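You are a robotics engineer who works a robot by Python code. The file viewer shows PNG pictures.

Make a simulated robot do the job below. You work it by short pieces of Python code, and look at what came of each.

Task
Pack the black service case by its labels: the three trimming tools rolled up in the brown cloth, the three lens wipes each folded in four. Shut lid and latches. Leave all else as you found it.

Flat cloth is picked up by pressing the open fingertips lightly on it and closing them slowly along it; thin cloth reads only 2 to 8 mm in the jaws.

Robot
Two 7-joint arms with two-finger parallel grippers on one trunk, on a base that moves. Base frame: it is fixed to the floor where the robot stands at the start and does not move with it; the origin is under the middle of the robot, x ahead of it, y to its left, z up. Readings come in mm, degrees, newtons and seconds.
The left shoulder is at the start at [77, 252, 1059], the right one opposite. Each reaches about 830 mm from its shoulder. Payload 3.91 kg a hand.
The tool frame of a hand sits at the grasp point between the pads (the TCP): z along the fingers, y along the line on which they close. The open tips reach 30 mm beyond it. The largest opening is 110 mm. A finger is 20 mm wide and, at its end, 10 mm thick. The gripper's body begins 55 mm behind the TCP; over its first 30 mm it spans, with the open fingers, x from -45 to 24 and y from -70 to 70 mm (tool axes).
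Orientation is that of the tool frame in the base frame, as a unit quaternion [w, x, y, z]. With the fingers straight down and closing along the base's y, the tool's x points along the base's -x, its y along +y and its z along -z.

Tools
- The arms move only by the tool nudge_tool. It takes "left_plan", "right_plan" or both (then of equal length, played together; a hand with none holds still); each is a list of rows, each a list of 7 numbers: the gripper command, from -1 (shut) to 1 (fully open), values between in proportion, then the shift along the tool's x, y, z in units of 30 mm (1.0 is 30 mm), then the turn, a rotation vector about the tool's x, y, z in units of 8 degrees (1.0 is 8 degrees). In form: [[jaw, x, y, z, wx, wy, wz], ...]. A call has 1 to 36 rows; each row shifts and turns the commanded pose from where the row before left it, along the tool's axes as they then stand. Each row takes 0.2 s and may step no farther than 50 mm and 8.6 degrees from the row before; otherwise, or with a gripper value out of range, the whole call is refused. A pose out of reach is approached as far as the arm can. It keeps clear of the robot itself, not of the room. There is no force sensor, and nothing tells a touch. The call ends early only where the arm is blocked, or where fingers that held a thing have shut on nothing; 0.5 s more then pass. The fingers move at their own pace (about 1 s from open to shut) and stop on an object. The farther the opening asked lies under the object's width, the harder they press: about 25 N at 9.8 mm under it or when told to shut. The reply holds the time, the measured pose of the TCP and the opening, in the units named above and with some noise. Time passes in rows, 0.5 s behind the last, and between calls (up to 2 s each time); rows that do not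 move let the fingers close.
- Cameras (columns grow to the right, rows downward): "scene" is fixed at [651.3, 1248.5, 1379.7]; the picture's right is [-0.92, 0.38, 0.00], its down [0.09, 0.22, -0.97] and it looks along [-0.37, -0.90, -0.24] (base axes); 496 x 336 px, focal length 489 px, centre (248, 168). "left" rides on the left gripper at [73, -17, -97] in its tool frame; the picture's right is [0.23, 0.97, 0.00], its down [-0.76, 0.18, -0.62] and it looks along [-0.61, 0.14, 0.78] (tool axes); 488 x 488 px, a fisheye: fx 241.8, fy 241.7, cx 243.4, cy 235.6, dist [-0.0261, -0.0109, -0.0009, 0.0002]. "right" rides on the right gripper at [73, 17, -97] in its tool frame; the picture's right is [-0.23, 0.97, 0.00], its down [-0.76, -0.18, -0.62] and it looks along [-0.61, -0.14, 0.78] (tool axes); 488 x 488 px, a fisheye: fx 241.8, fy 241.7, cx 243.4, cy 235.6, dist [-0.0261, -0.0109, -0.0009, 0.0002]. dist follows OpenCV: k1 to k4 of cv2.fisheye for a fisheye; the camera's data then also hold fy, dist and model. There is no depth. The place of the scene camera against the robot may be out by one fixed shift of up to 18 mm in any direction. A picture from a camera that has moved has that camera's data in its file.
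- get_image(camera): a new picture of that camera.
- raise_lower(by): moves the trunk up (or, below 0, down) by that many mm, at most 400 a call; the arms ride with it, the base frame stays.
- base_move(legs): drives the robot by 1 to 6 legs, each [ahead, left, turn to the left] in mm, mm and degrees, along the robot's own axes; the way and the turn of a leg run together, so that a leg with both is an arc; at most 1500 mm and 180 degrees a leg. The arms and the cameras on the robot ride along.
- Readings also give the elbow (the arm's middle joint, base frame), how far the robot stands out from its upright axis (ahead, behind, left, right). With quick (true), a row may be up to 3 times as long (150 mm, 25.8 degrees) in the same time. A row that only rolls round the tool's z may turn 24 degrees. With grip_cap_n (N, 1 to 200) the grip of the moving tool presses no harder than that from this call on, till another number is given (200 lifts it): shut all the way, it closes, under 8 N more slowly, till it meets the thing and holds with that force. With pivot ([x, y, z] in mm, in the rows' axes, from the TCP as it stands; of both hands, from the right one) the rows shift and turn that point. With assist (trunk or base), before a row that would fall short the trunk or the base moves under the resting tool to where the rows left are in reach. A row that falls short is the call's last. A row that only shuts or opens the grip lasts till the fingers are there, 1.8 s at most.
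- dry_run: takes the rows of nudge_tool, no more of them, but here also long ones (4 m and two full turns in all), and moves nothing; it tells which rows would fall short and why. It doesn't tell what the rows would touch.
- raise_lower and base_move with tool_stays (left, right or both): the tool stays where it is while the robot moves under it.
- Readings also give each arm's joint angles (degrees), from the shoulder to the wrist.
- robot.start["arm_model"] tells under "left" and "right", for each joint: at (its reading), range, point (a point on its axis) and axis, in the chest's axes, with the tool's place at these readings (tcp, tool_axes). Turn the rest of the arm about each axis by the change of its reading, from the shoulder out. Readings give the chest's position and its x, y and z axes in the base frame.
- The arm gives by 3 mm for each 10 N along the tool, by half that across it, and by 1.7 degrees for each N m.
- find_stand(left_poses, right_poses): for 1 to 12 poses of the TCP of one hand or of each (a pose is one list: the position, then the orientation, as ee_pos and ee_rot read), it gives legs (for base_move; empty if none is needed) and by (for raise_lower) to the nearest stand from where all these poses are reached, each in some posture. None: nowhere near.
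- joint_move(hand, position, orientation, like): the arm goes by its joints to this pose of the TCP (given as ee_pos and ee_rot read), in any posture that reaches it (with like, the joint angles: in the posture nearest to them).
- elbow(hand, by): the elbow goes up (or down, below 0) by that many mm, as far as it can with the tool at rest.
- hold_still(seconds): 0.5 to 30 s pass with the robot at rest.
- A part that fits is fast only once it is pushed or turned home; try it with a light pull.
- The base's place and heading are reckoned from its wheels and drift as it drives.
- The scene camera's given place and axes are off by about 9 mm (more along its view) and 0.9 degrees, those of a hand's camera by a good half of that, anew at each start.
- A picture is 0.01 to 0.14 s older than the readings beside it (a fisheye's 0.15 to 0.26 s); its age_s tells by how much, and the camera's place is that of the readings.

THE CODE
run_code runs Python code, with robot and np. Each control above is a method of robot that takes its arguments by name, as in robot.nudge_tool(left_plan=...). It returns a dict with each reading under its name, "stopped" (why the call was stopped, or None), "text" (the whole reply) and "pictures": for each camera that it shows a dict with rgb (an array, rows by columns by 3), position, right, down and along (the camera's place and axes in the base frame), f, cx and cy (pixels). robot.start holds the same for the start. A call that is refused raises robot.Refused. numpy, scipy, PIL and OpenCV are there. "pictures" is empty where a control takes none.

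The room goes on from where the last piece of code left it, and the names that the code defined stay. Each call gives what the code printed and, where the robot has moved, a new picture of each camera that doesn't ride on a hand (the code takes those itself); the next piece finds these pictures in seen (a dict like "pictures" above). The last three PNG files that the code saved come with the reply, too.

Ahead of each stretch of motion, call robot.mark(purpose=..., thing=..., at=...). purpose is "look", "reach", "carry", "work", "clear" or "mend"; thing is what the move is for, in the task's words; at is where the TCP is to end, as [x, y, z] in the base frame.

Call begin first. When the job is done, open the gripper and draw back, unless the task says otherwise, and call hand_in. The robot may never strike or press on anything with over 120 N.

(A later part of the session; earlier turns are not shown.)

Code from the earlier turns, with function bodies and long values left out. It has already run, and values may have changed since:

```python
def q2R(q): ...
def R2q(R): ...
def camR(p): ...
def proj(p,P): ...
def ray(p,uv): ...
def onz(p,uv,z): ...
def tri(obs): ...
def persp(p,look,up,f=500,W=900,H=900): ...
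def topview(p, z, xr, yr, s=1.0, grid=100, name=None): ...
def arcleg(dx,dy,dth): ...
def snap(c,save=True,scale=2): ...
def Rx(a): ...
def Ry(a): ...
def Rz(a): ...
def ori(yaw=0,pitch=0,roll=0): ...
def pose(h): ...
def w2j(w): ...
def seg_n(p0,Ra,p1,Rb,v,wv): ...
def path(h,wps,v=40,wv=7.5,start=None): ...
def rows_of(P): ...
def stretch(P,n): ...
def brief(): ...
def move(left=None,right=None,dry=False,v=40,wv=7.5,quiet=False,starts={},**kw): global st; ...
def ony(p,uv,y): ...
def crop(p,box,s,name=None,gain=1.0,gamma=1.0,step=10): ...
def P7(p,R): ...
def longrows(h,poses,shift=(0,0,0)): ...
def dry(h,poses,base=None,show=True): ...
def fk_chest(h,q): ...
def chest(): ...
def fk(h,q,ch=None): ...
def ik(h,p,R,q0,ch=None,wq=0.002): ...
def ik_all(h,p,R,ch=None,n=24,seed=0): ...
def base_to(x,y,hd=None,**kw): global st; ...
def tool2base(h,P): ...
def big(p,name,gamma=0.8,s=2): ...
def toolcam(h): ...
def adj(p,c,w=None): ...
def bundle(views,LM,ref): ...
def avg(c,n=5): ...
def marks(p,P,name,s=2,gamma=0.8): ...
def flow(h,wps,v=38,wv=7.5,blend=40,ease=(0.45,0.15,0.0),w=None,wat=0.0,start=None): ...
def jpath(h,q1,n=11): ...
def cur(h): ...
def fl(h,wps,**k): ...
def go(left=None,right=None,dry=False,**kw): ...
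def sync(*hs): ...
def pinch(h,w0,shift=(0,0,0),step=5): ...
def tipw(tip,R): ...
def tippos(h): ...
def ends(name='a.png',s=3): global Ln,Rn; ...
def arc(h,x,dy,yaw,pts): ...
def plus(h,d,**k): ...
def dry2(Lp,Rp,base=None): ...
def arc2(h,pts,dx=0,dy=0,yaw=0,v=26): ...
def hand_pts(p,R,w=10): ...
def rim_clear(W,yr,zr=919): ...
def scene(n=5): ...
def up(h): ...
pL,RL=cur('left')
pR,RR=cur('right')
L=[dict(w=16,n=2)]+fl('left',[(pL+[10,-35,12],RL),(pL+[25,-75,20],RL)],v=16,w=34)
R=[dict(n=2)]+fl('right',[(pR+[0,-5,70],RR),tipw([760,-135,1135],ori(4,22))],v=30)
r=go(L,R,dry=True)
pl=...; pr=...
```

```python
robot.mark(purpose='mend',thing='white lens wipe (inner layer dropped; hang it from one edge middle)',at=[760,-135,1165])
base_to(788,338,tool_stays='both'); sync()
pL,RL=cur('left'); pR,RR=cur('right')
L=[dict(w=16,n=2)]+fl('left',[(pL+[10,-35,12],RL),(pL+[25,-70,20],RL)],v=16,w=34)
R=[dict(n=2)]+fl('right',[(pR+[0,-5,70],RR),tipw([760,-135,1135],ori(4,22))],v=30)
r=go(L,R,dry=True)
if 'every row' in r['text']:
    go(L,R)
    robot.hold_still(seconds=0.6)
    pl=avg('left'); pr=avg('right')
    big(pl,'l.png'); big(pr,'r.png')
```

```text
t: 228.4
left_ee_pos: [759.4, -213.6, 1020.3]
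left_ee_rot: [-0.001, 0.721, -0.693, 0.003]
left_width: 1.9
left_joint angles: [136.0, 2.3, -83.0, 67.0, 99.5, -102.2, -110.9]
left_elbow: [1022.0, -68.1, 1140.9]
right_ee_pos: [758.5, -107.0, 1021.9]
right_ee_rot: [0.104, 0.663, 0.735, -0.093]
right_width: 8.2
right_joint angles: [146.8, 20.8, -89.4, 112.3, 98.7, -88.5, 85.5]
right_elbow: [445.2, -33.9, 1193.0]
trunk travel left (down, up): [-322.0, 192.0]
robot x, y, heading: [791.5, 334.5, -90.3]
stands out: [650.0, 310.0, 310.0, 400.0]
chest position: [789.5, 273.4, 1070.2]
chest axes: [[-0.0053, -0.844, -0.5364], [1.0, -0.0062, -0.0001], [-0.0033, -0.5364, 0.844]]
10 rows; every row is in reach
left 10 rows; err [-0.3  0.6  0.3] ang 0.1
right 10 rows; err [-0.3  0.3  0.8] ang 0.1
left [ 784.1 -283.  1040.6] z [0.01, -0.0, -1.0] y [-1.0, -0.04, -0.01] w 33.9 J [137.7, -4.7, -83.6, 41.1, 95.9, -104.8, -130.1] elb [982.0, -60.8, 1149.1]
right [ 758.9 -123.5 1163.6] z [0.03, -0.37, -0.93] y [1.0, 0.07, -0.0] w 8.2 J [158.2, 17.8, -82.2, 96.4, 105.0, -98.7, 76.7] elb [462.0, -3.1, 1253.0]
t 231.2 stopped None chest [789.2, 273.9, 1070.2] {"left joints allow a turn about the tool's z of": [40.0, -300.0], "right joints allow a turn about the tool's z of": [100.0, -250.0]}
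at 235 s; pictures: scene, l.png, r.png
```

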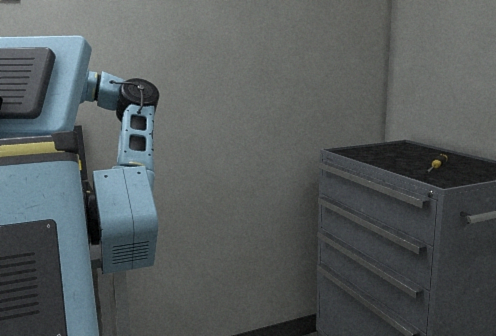

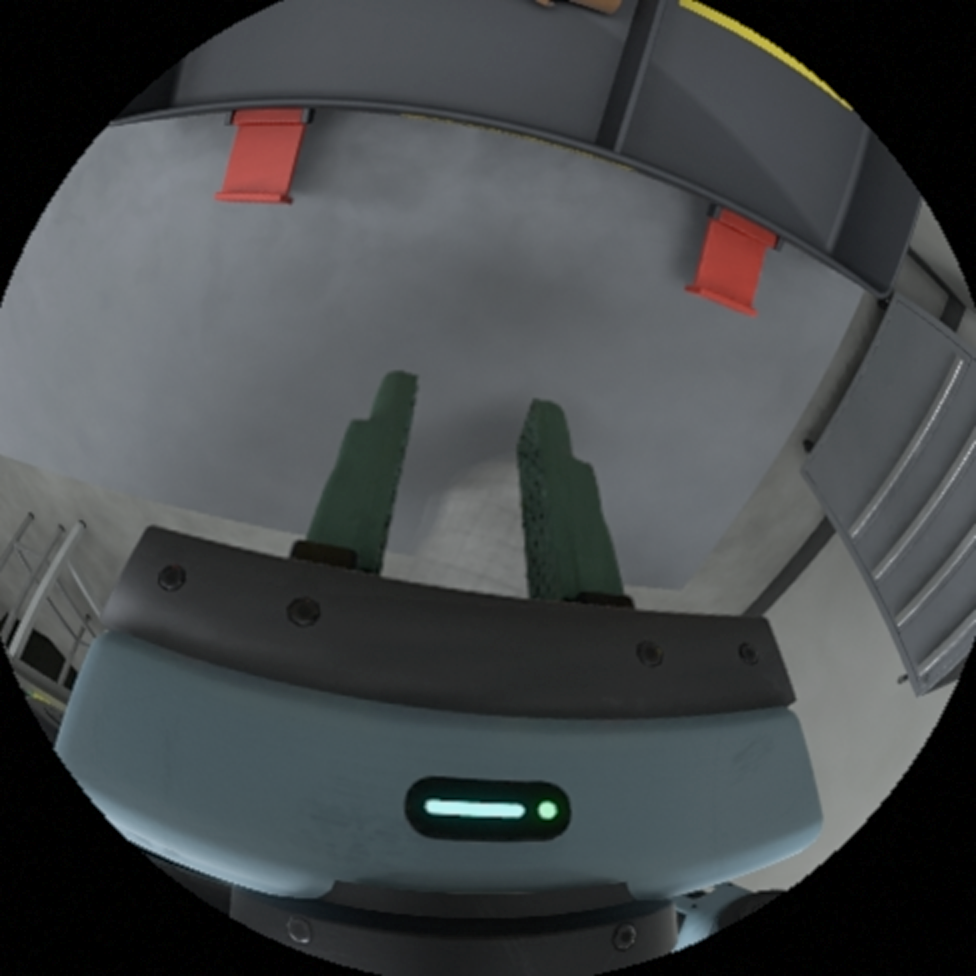

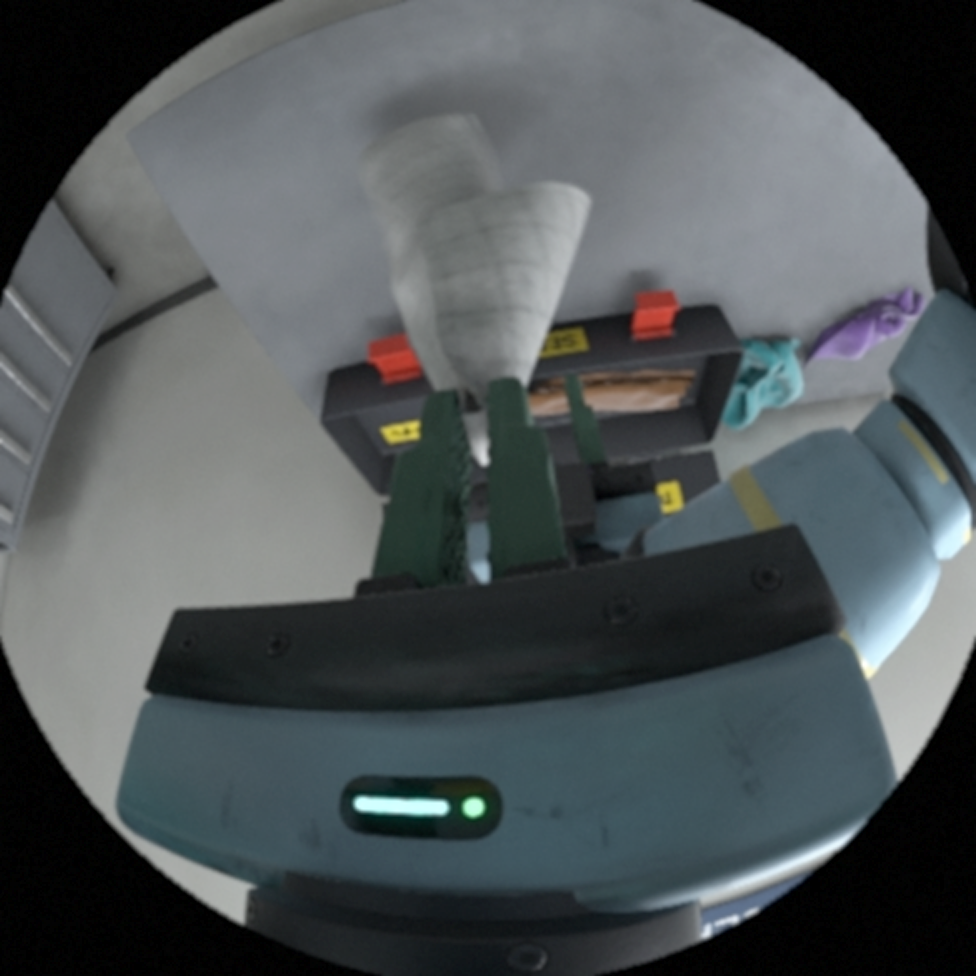

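```python
pl=avg('left'); pr=avg('right')
crop(pl,(180,190,300,310),7,'c.png',gamma=1.0,gain=1.4)
crop(pr,(160,30,320,240),5,'d.png',gamma=1.0,gain=1.3)
print(pl['position'],pr['position'])
```

```text
[ 797.4 -359.3 1137.2] [ 770.1  -18.  1226. ]
at 236 s; pictures: c.png, d.png
```

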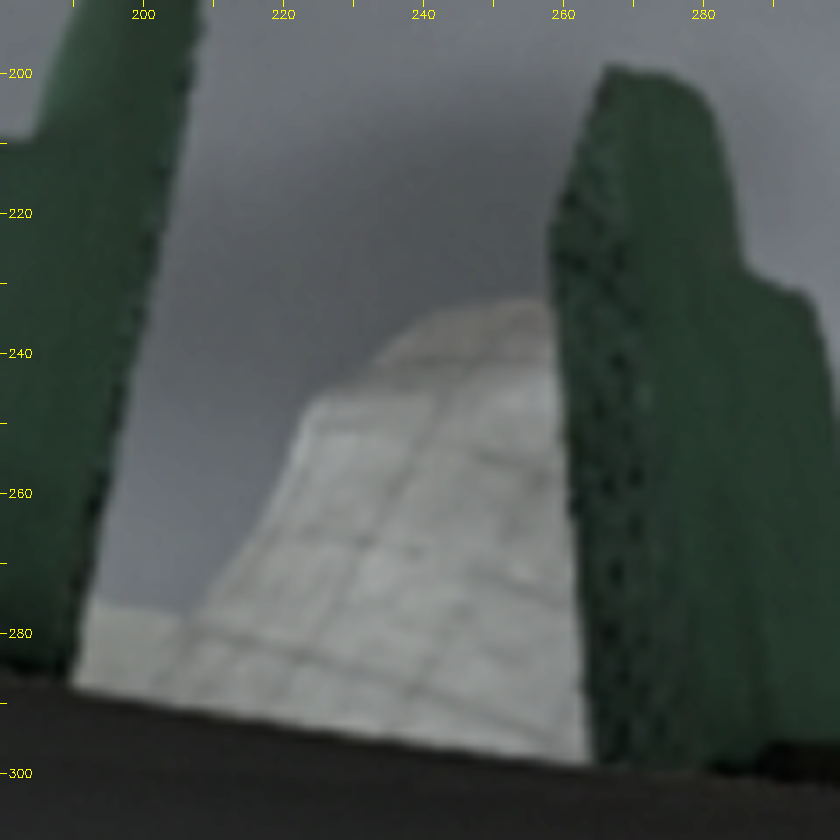

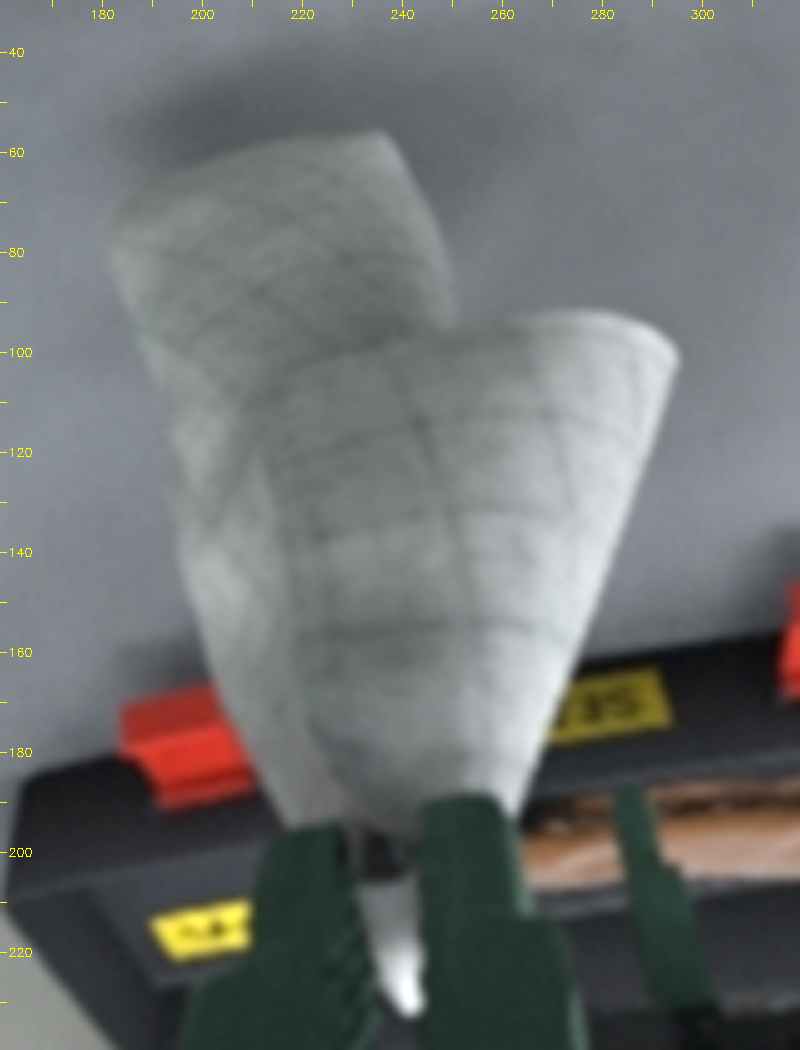

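```python
robot.mark(purpose='mend',thing='white lens wipe (lay its far edge on the table)',at=[760,20,975])
R=fl('right',[tipw([760,-120,1100],ori(4,22)),tipw([760,-45,1010],ori(2,18)),tipw([760,20,945],ori(2,14))],v=24)
r=go(None,R,dry=True)
if 'every row' in r['text']:
    go(None,R)
    pl=avg('left'); pr=avg('right')
    big(pl,'l.png'); big(pr,'r.png')
```

```text
13 rows; right hand would fall short: row 10, 11 (row 10: the arm would meet the robot's body; short by 23.0 mm and 1.0 degrees; the last pose is in reach with the trunk moved by 50.0 mm; with assist the robot looks for a place from which the rows are in reach)
at 236 s; pictures: scene
```

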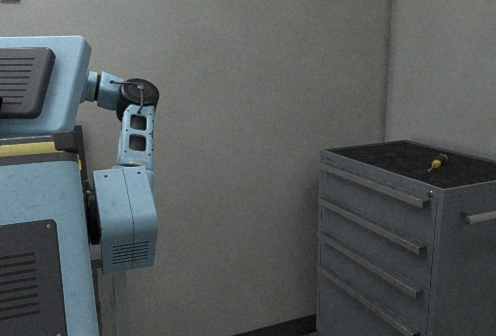

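```python
R=fl('right',[tipw([760,-120,1100],ori(4,20)),tipw([760,-50,1015],ori(2,10)),tipw([760,12,945],ori(2,2))],v=24)
r=go(None,R,dry=True)
if 'every row' in r['text']:
    go(None,R)
    pl=avg('left'); pr=avg('right')
    big(pl,'l.png'); big(pr,'r.png')
```

```text
13 rows; every row is in reach
right 13 rows; err [ 0. -0.  0.] ang 0.1
left [ 783.9 -283.  1040.6] z [0.01, -0.0, -1.0] y [-1.0, -0.04, -0.01] w 33.9 J [137.7, -4.6, -83.6, 41.2, 95.9, -104.8, -130.0] elb [983.0, -61.2, 1149.0]
right [760.  13. 975.] z [-0.0, -0.04, -1.0] y [1.0, 0.04, -0.0] w 8.2 J [144.4, 18.5, -88.3, 126.3, 110.1, -85.3, 104.9] elb [457.9, -42.0, 1182.0]
t 239.3 stopped None chest [789.1, 273.9, 1070.3] {"right joints allow a turn about the tool's z of": [80.0, -280.0]}
at 240 s; pictures: scene, l.png, r.png
```

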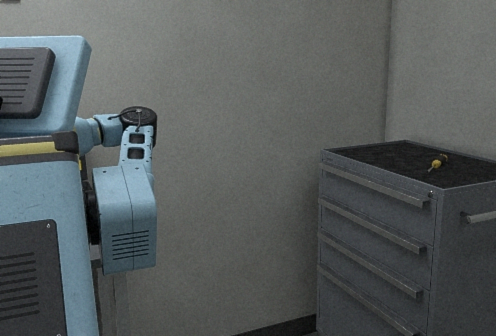

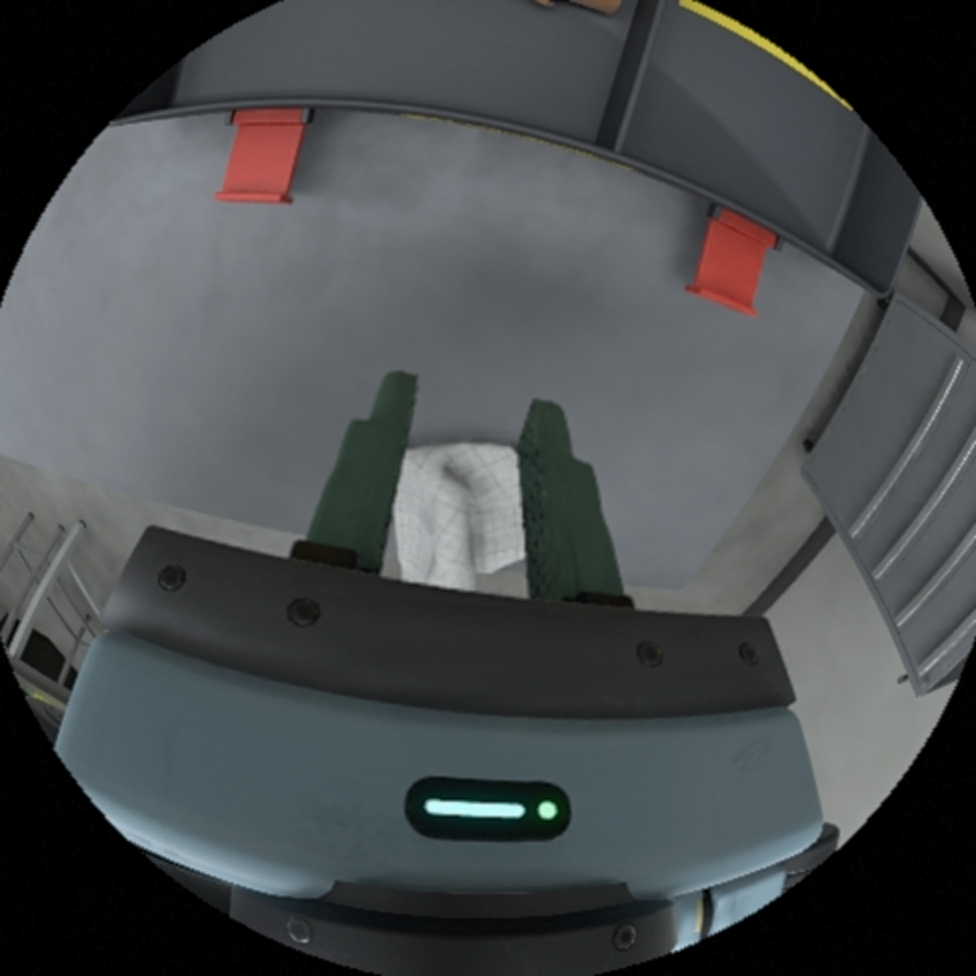

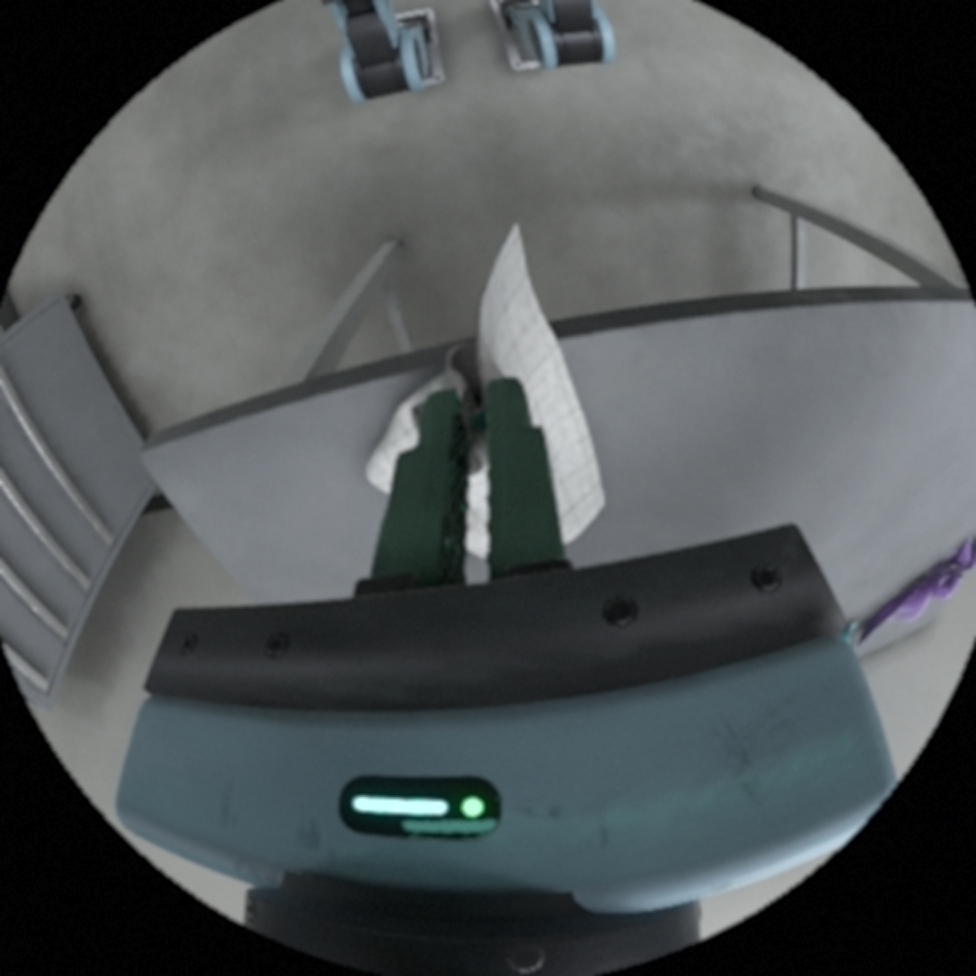

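```python
crop(pl,(185,205,285,305),9,'c.png',gamma=1.3,gain=1.3)
for uv in [(204,225),(235,221),(258,225),(225,233),(262,280),(240,286)]: print(uv,onz(pl,uv,852).round(0))
for uv in [(302,250),(283,272),(238,278),(185,238),(258,112)]: print(uv,onz(pr,uv,852).round(0))
```

```text
(204, 225) [ 801. -147.  852.]
(235, 221) [ 759. -165.  852.]
(258, 225) [ 725. -168.  852.]
(225, 233) [ 768. -140.  852.]
(262, 280) [682. -55. 852.]
(240, 286) [715. -28. 852.]
(302, 250) [ 812. -129.  852.]
(283, 272) [ 785. -166.  852.]
(238, 278) [ 721. -167.  852.]
(185, 238) [673. -82. 852.]
(258, 112) [782.  47. 852.]
at 240 s; pictures: c.png
```

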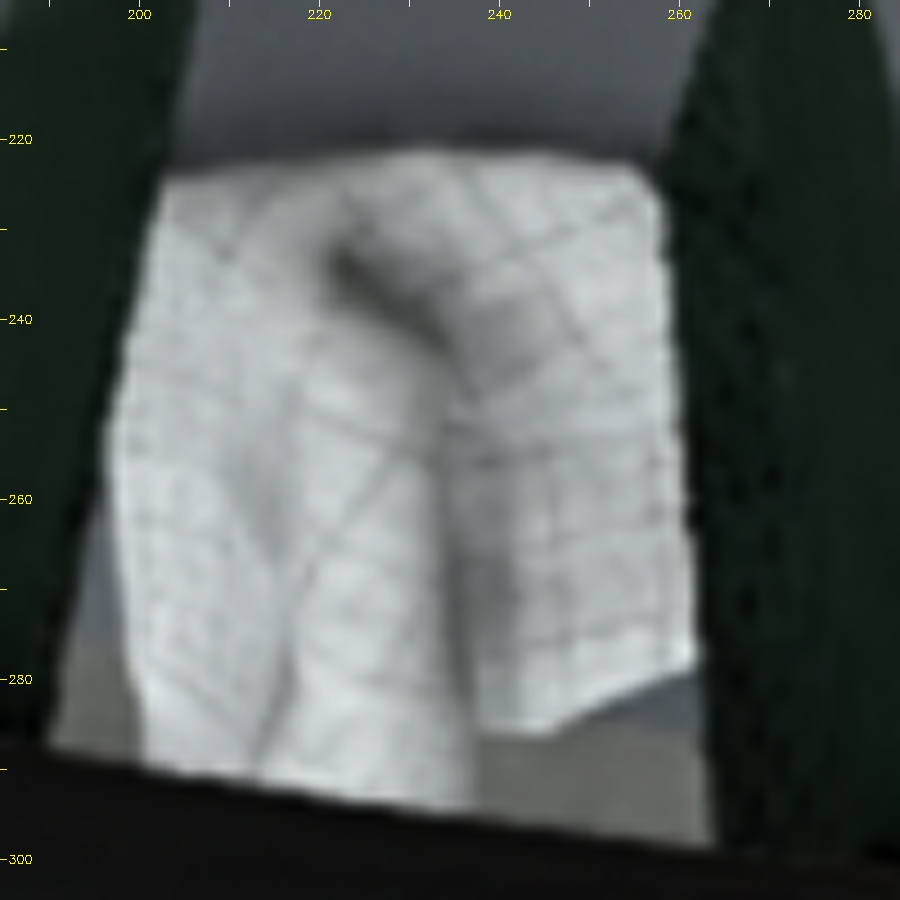

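```python
robot.mark(purpose='mend',thing='white lens wipe (bring two neighbouring corners to the top)',at=[735,-195,915])
R=fl('right',[tipw([755,-50,960],ori(2,2)),tipw([745,-125,935],ori(2,0)),tipw([735,-195,885],ori(2,0))],v=24)
L=fl('left',[tipw([880,-260,1010],ori(-150)),tipw([920,-130,965],ori(-95))],v=30,w=60)
r=go(L,R,dry=True)
if 'every row' in r['text']:
    go(L,R)
    pl=avg('left'); pr=avg('right')
    big(pl,'l.png'); big(pr,'r.png')
```

```text
14 rows; every row is in reach
left 14 rows; err [-0.1  0.9  0.3] ang 0.4
right 14 rows; err [-0.5  0.9  0.4] ang 0.2
left [ 919.9 -129.1  995.3] z [-0.0, -0.01, -1.0] y [-0.09, -1.0, 0.01] w 59.8 J [137.1, 35.2, -85.5, 108.8, 105.4, -98.0, -19.5] elb [1206.9, -25.0, 1133.1]
right [ 734.5 -194.1  915.4] z [-0.0, -0.0, -1.0] y [1.0, 0.03, -0.0] w 8.2 J [133.6, 18.7, -96.9, 89.7, 100.5, -86.8, 67.8] elb [457.0, -60.9, 1116.9]
t 242.8 stopped None chest [789.3, 274.0, 1069.1] {"left joints allow a turn about the tool's z of": [150.0, -200.0], "right joints allow a turn about the tool's z of": [130.0, -240.0]}
at 243 s; pictures: scene, l.png, r.png
```

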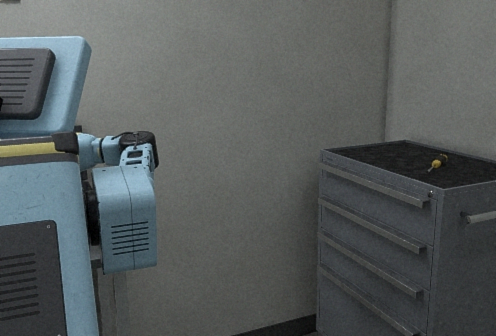

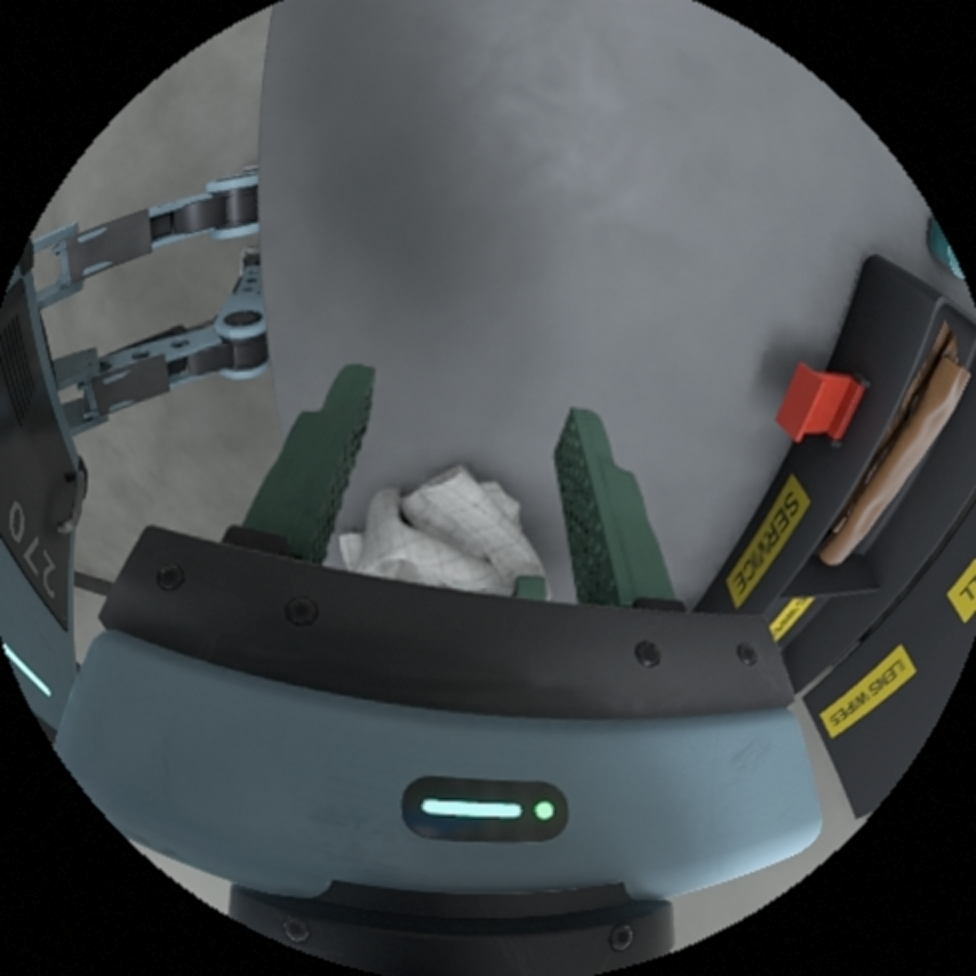

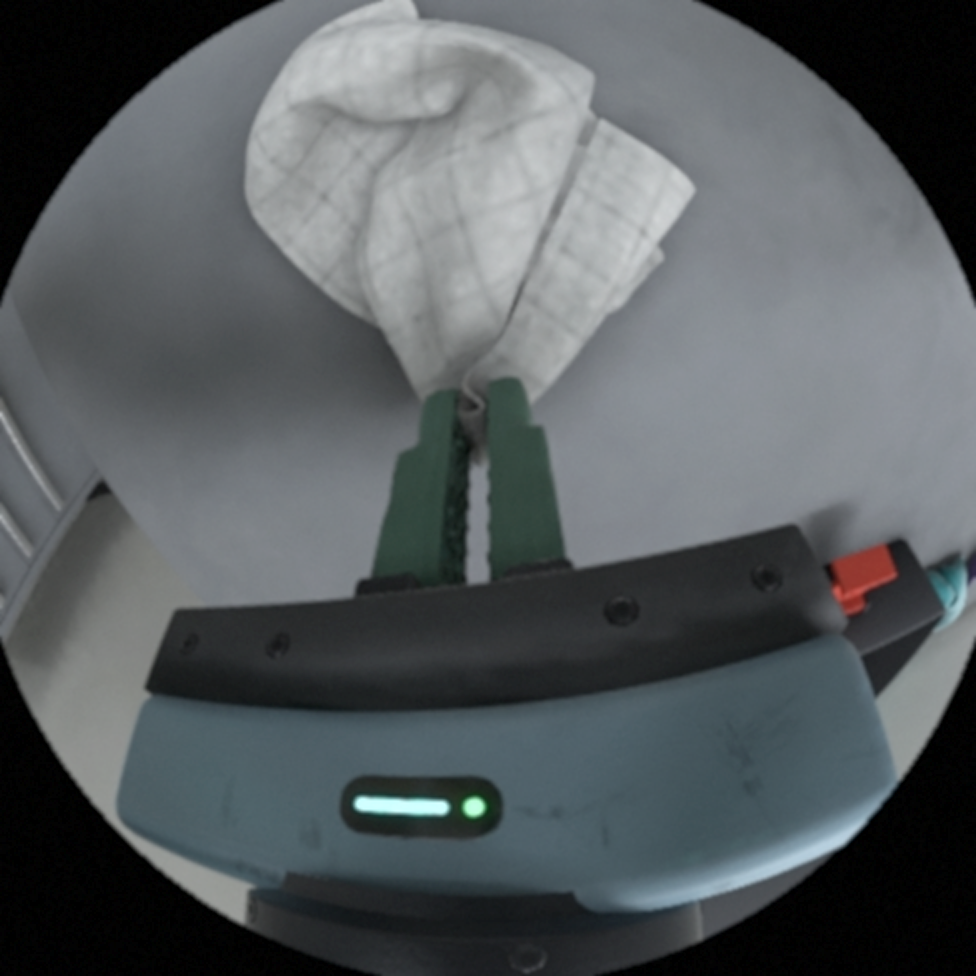

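```python
crop(pr,(200,0,370,220),5,'c.png',gamma=1.8,gain=1.25)
crop(pl,(160,220,290,310),7,'d.png',gamma=1.5,gain=1.3)
crop(pr,(110,0,310,190),5,'e.png',gamma=1.8,gain=1.25)
```

```text
at 243 s; pictures: c.png, d.png, e.png
```

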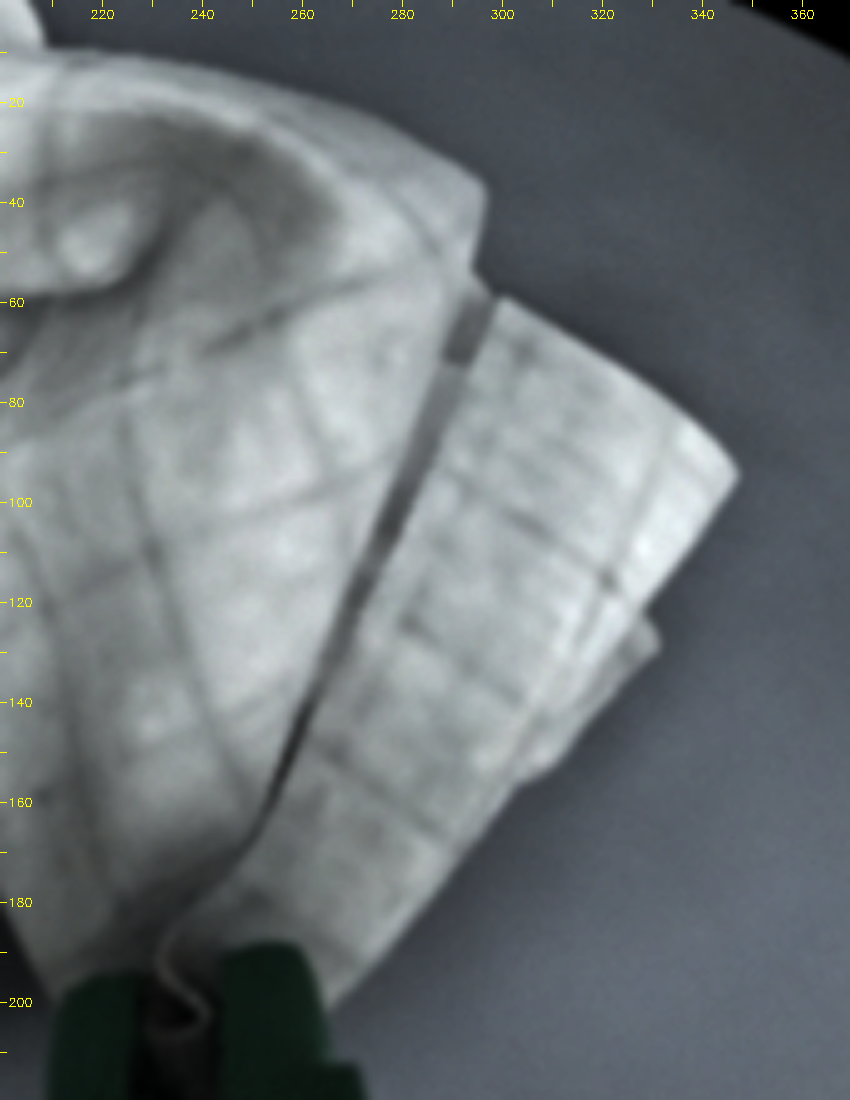

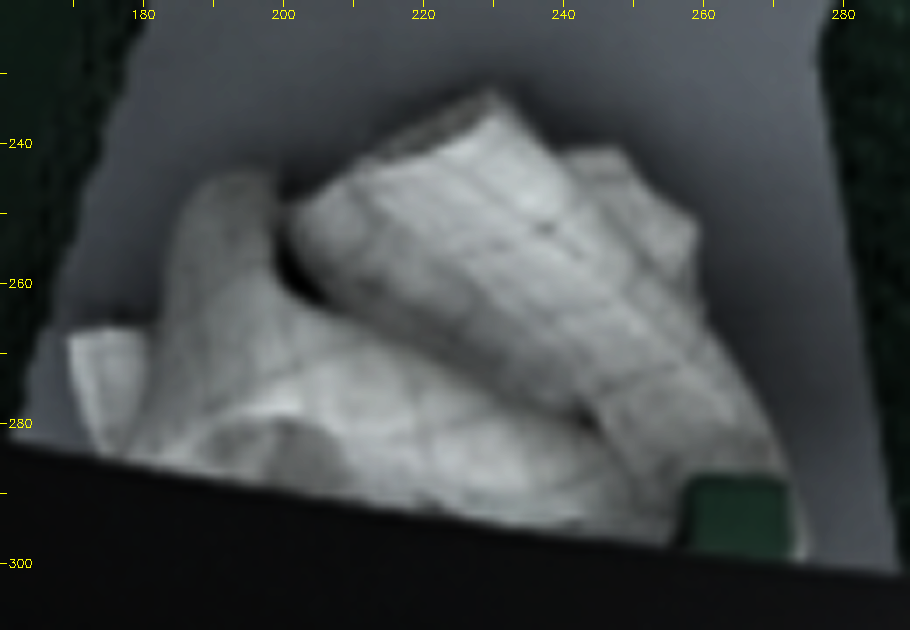

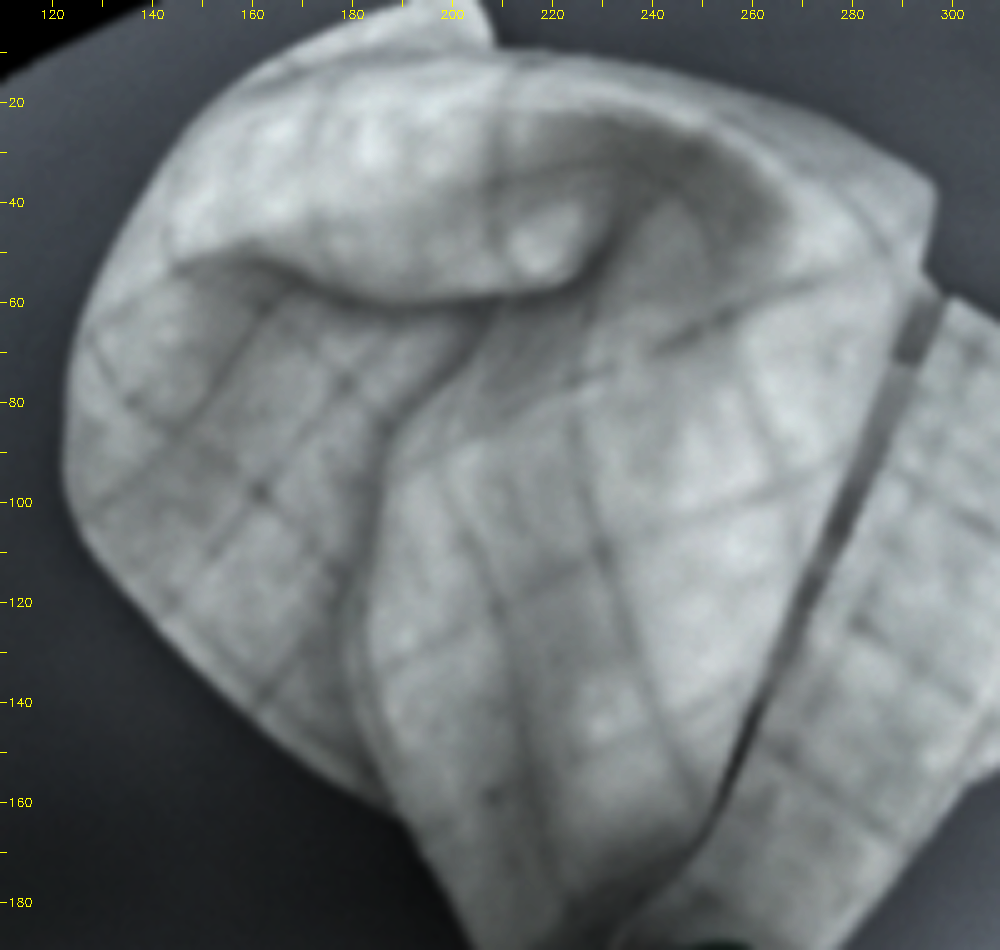

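```python
print(tri([(pr,(300,59)),(pl,(211,243))]))
print(tri([(pr,(347,94)),(pl,(230,233))]))
print(tri([(pr,(297,38)),(pl,(193,243))]))
print(tri([(pr,(206,1)),(pl,(170,266))]))
for uv in [(300,59),(347,94),(283,95),(268,125),(250,170)]: print(uv,[onz(pr,uv,z).round(0).tolist() for z in (855,865,875)])
```

```text
(array([ 788.2, -111.8,  850.9]), [0.3, 0.3])
(array([ 814.6, -135.7,  859.2]), [1.5, 1.5])
(array([788.2, -92.5, 854.2]), [4.5, 4.5])
(array([738.2, -55.8, 853.4]), [2.7, 2.7])
(300, 59) [[787.0, -112.0, 855.0], [785.0, -113.0, 865.0], [783.0, -113.0, 875.0]]
(347, 94) [[816.0, -138.0, 855.0], [812.0, -137.0, 865.0], [808.0, -135.0, 875.0]]
(283, 95) [[773.0, -136.0, 855.0], [771.0, -135.0, 865.0], [770.0, -134.0, 875.0]]
(268, 125) [[760.0, -155.0, 855.0], [759.0, -153.0, 865.0], [759.0, -151.0, 875.0]]
(250, 170) [[743.0, -185.0, 855.0], [743.0, -181.0, 865.0], [744.0, -177.0, 875.0]]
at 243 s; pictures: none, as the robot has not moved
```

```python
robot.mark(purpose='mend',thing='white lens wipe (take it by a corner to spread it again)',at=[787,-135,945])
pR,RR=cur('right')
R=[dict(p=pR+[0,-2,-18],n=1),dict(w=30,n=2)]
R+=flow('right',[(pR+[-10,-8,30],RR),tipw([600,-150,990],ori(80))],start=(pR+[0,-2,-18],RR),v=30,w=40)
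L=[dict(n=6)]+fl('left',[tipw([790,-138,915],ori(-120))],v=26,w=24)
r=go(L,R,dry=True)
if 'every row' in r['text']:
    go(L,R)
    pl=avg('left'); pr=avg('right')
    big(pl,'l.png'); big(pr,'r.png')
```

```text
17 rows; every row is in reach
left 17 rows; err [-0.6  0.4  0. ] ang 0.2
right 17 rows; err [-0.7  1.  -0.4] ang 0.3
left [ 789.4 -137.6  945. ] z [-0.0, 0.0, -1.0] y [-0.5, -0.87, 0.0] w 23.8 J [131.0, 14.0, -87.3, 96.1, 98.9, -93.7, -36.9] elb [1091.0, -71.0, 1109.8]
right [ 599.3 -149.  1019.6] z [0.0, -0.0, -1.0] y [0.17, 0.98, -0.0] w 40.2 J [138.5, 41.2, -84.4, 104.8, 106.0, -102.1, -14.4] elb [339.0, 1.0, 1136.1]
t 246.7 stopped None chest [789.1, 273.9, 1069.8] {"left joints allow a turn about the tool's z of": [130.0, -230.0], "right joints allow a turn about the tool's z of": [190.0, -160.0]}
at 247 s; pictures: scene, l.png, r.png
```

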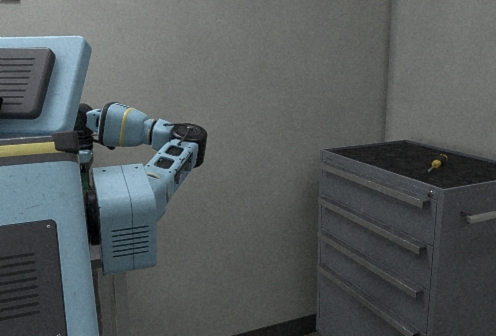

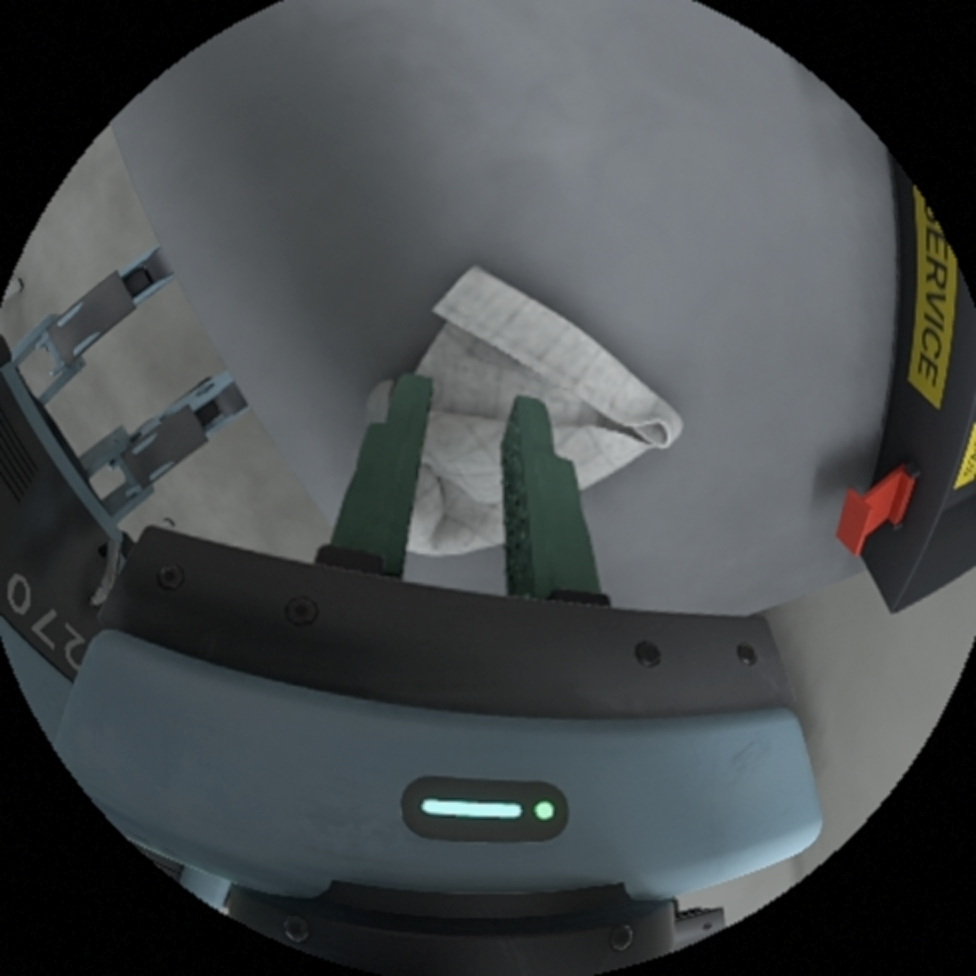

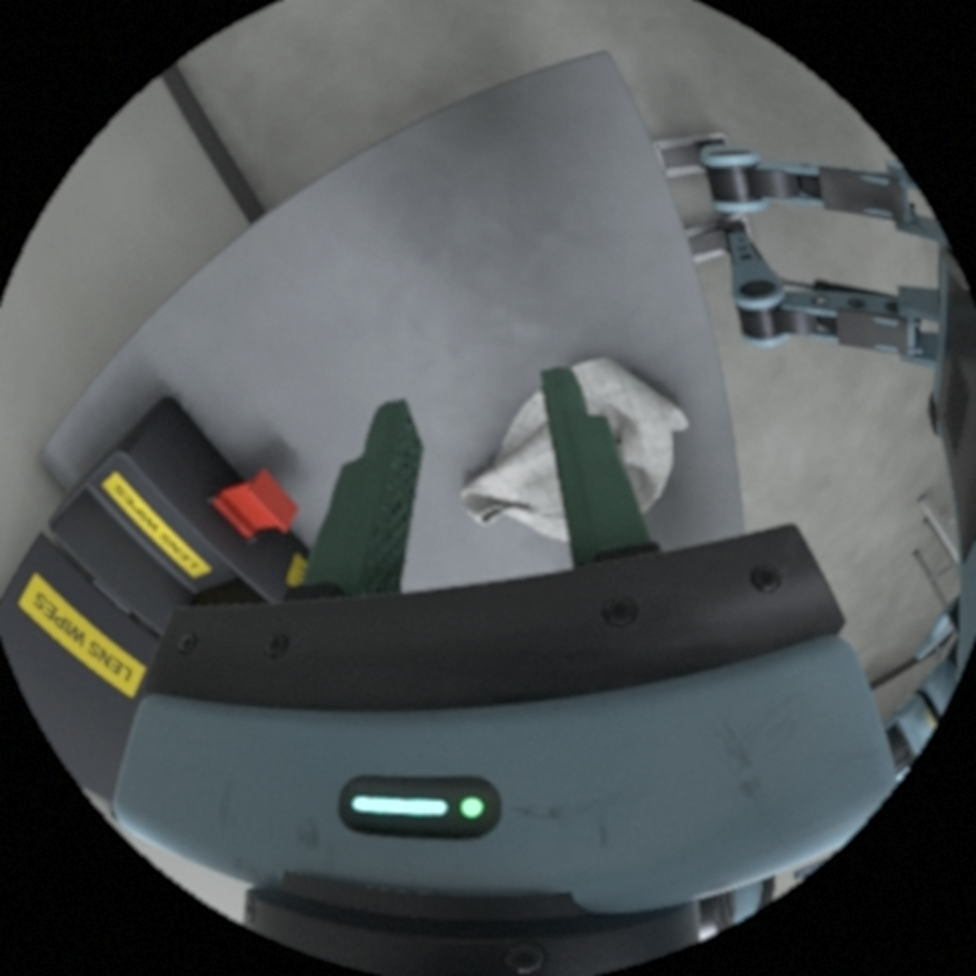

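```python
topview(pl,854,(700,880),(-240,-50),4.5,20,'t.png')
crop(pl,(190,120,350,240),6,'c.png',gamma=1.6,gain=1.3)
for uv in [(216,154),(237,133),(260,180),(290,197),(290,162)]: print(uv,onz(pl,uv,854).round(1))
```

```text
(216, 154) [ 806.  -126.5  854. ]
(237, 133) [ 817.9 -148.1  854. ]
(260, 180) [ 772.6 -154.3  854. ]
(290, 197) [ 749. -176.  854.]
(290, 162) [ 782.2 -182.7  854. ]
at 247 s; pictures: t.png, c.png
```

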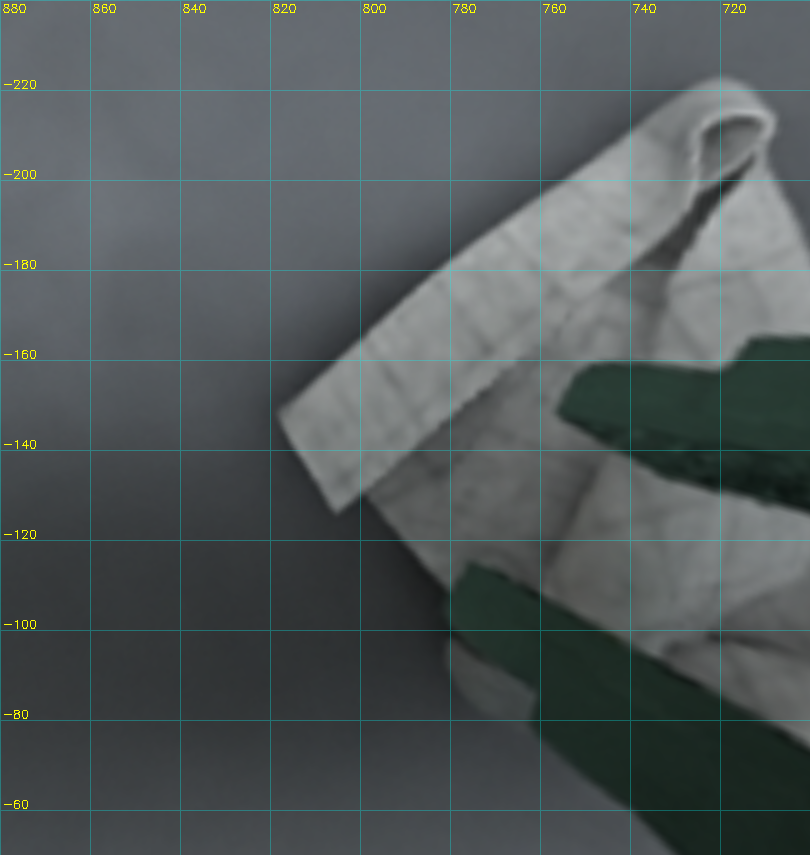

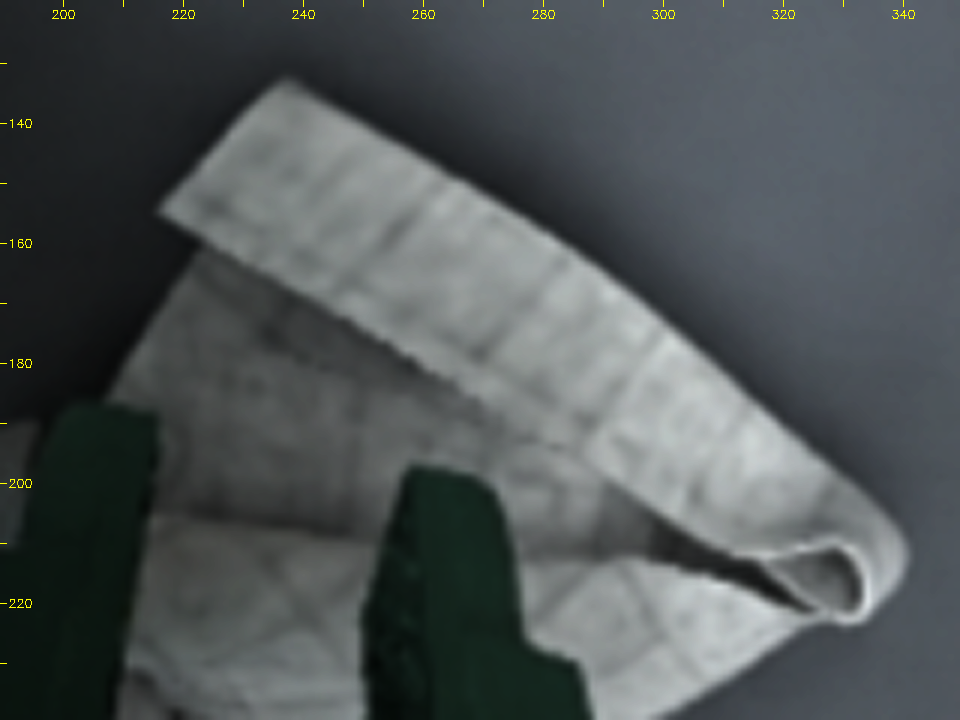

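```python
robot.mark(purpose='mend',thing='white lens wipe (pinch its corner)',at=[795,-145,878])
Rg=ori(-140)
go(fl('left',[tipw([795,-145,875],Rg),tipw([795,-145,848],Rg)],v=18,blend=15,w=24),quiet=True)
go(pinch('left',24))
pl=avg('left'); big(pl,'l.png')
```

```text
left 7 rows; err [-0.5  0.5  3.3] ang 0.7
left 7 rows; err [-1.2 -0.3  3.6] ang 0.7
left [ 793.8 -145.3  881.6] z [-0.0, -0.01, -1.0] y [-0.77, -0.64, 0.01] w 0.0 J [124.8, 14.9, -91.0, 96.9, 91.9, -89.0, -57.9] elb [1095.2, -73.9, 1073.1]
right [ 599.3 -148.7 1019.6] z [0.0, -0.0, -1.0] y [0.18, 0.98, -0.0] w 40.2 J [138.3, 41.1, -84.5, 104.8, 105.9, -102.0, -14.3] elb [339.1, 1.1, 1137.1]
t 250.6 stopped None chest [789.0, 274.4, 1070.9] {"left joints allow a turn about the tool's z of": [110.0, -230.0]}
at 251 s; pictures: scene, l.png
```

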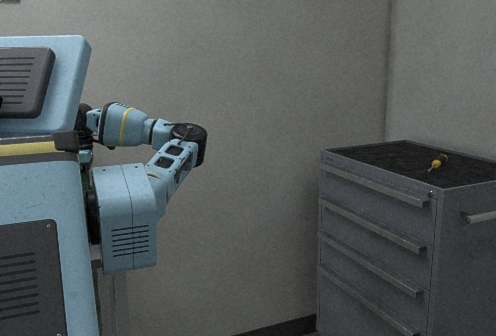

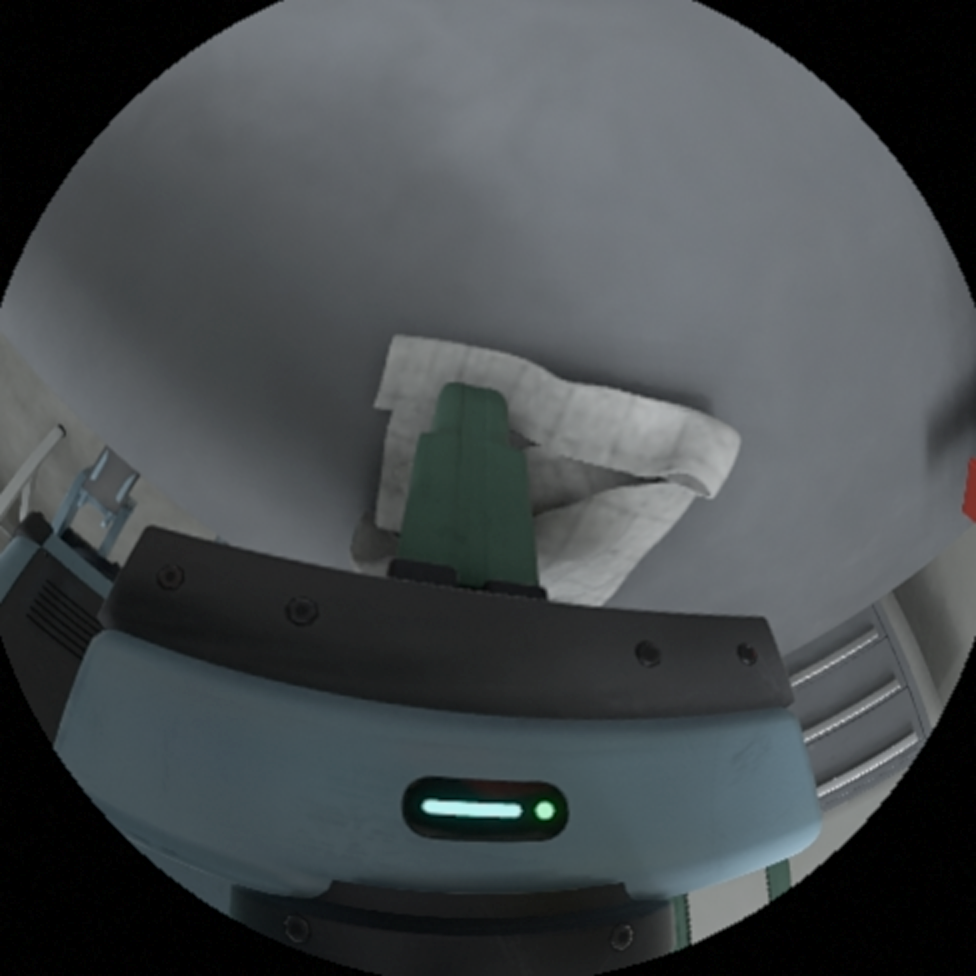

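```python
pr=avg('right')
topview(pl,854,(700,880),(-240,-50),4.5,20,'t.png')
topview(pr,852,(640,840),(-230,-20),4.2,20,'u.png')
crop(pr,(280,165,360,270),9,'c.png',gamma=1.6,gain=1.2)
```

```text
at 251 s; pictures: t.png, u.png, c.png
```

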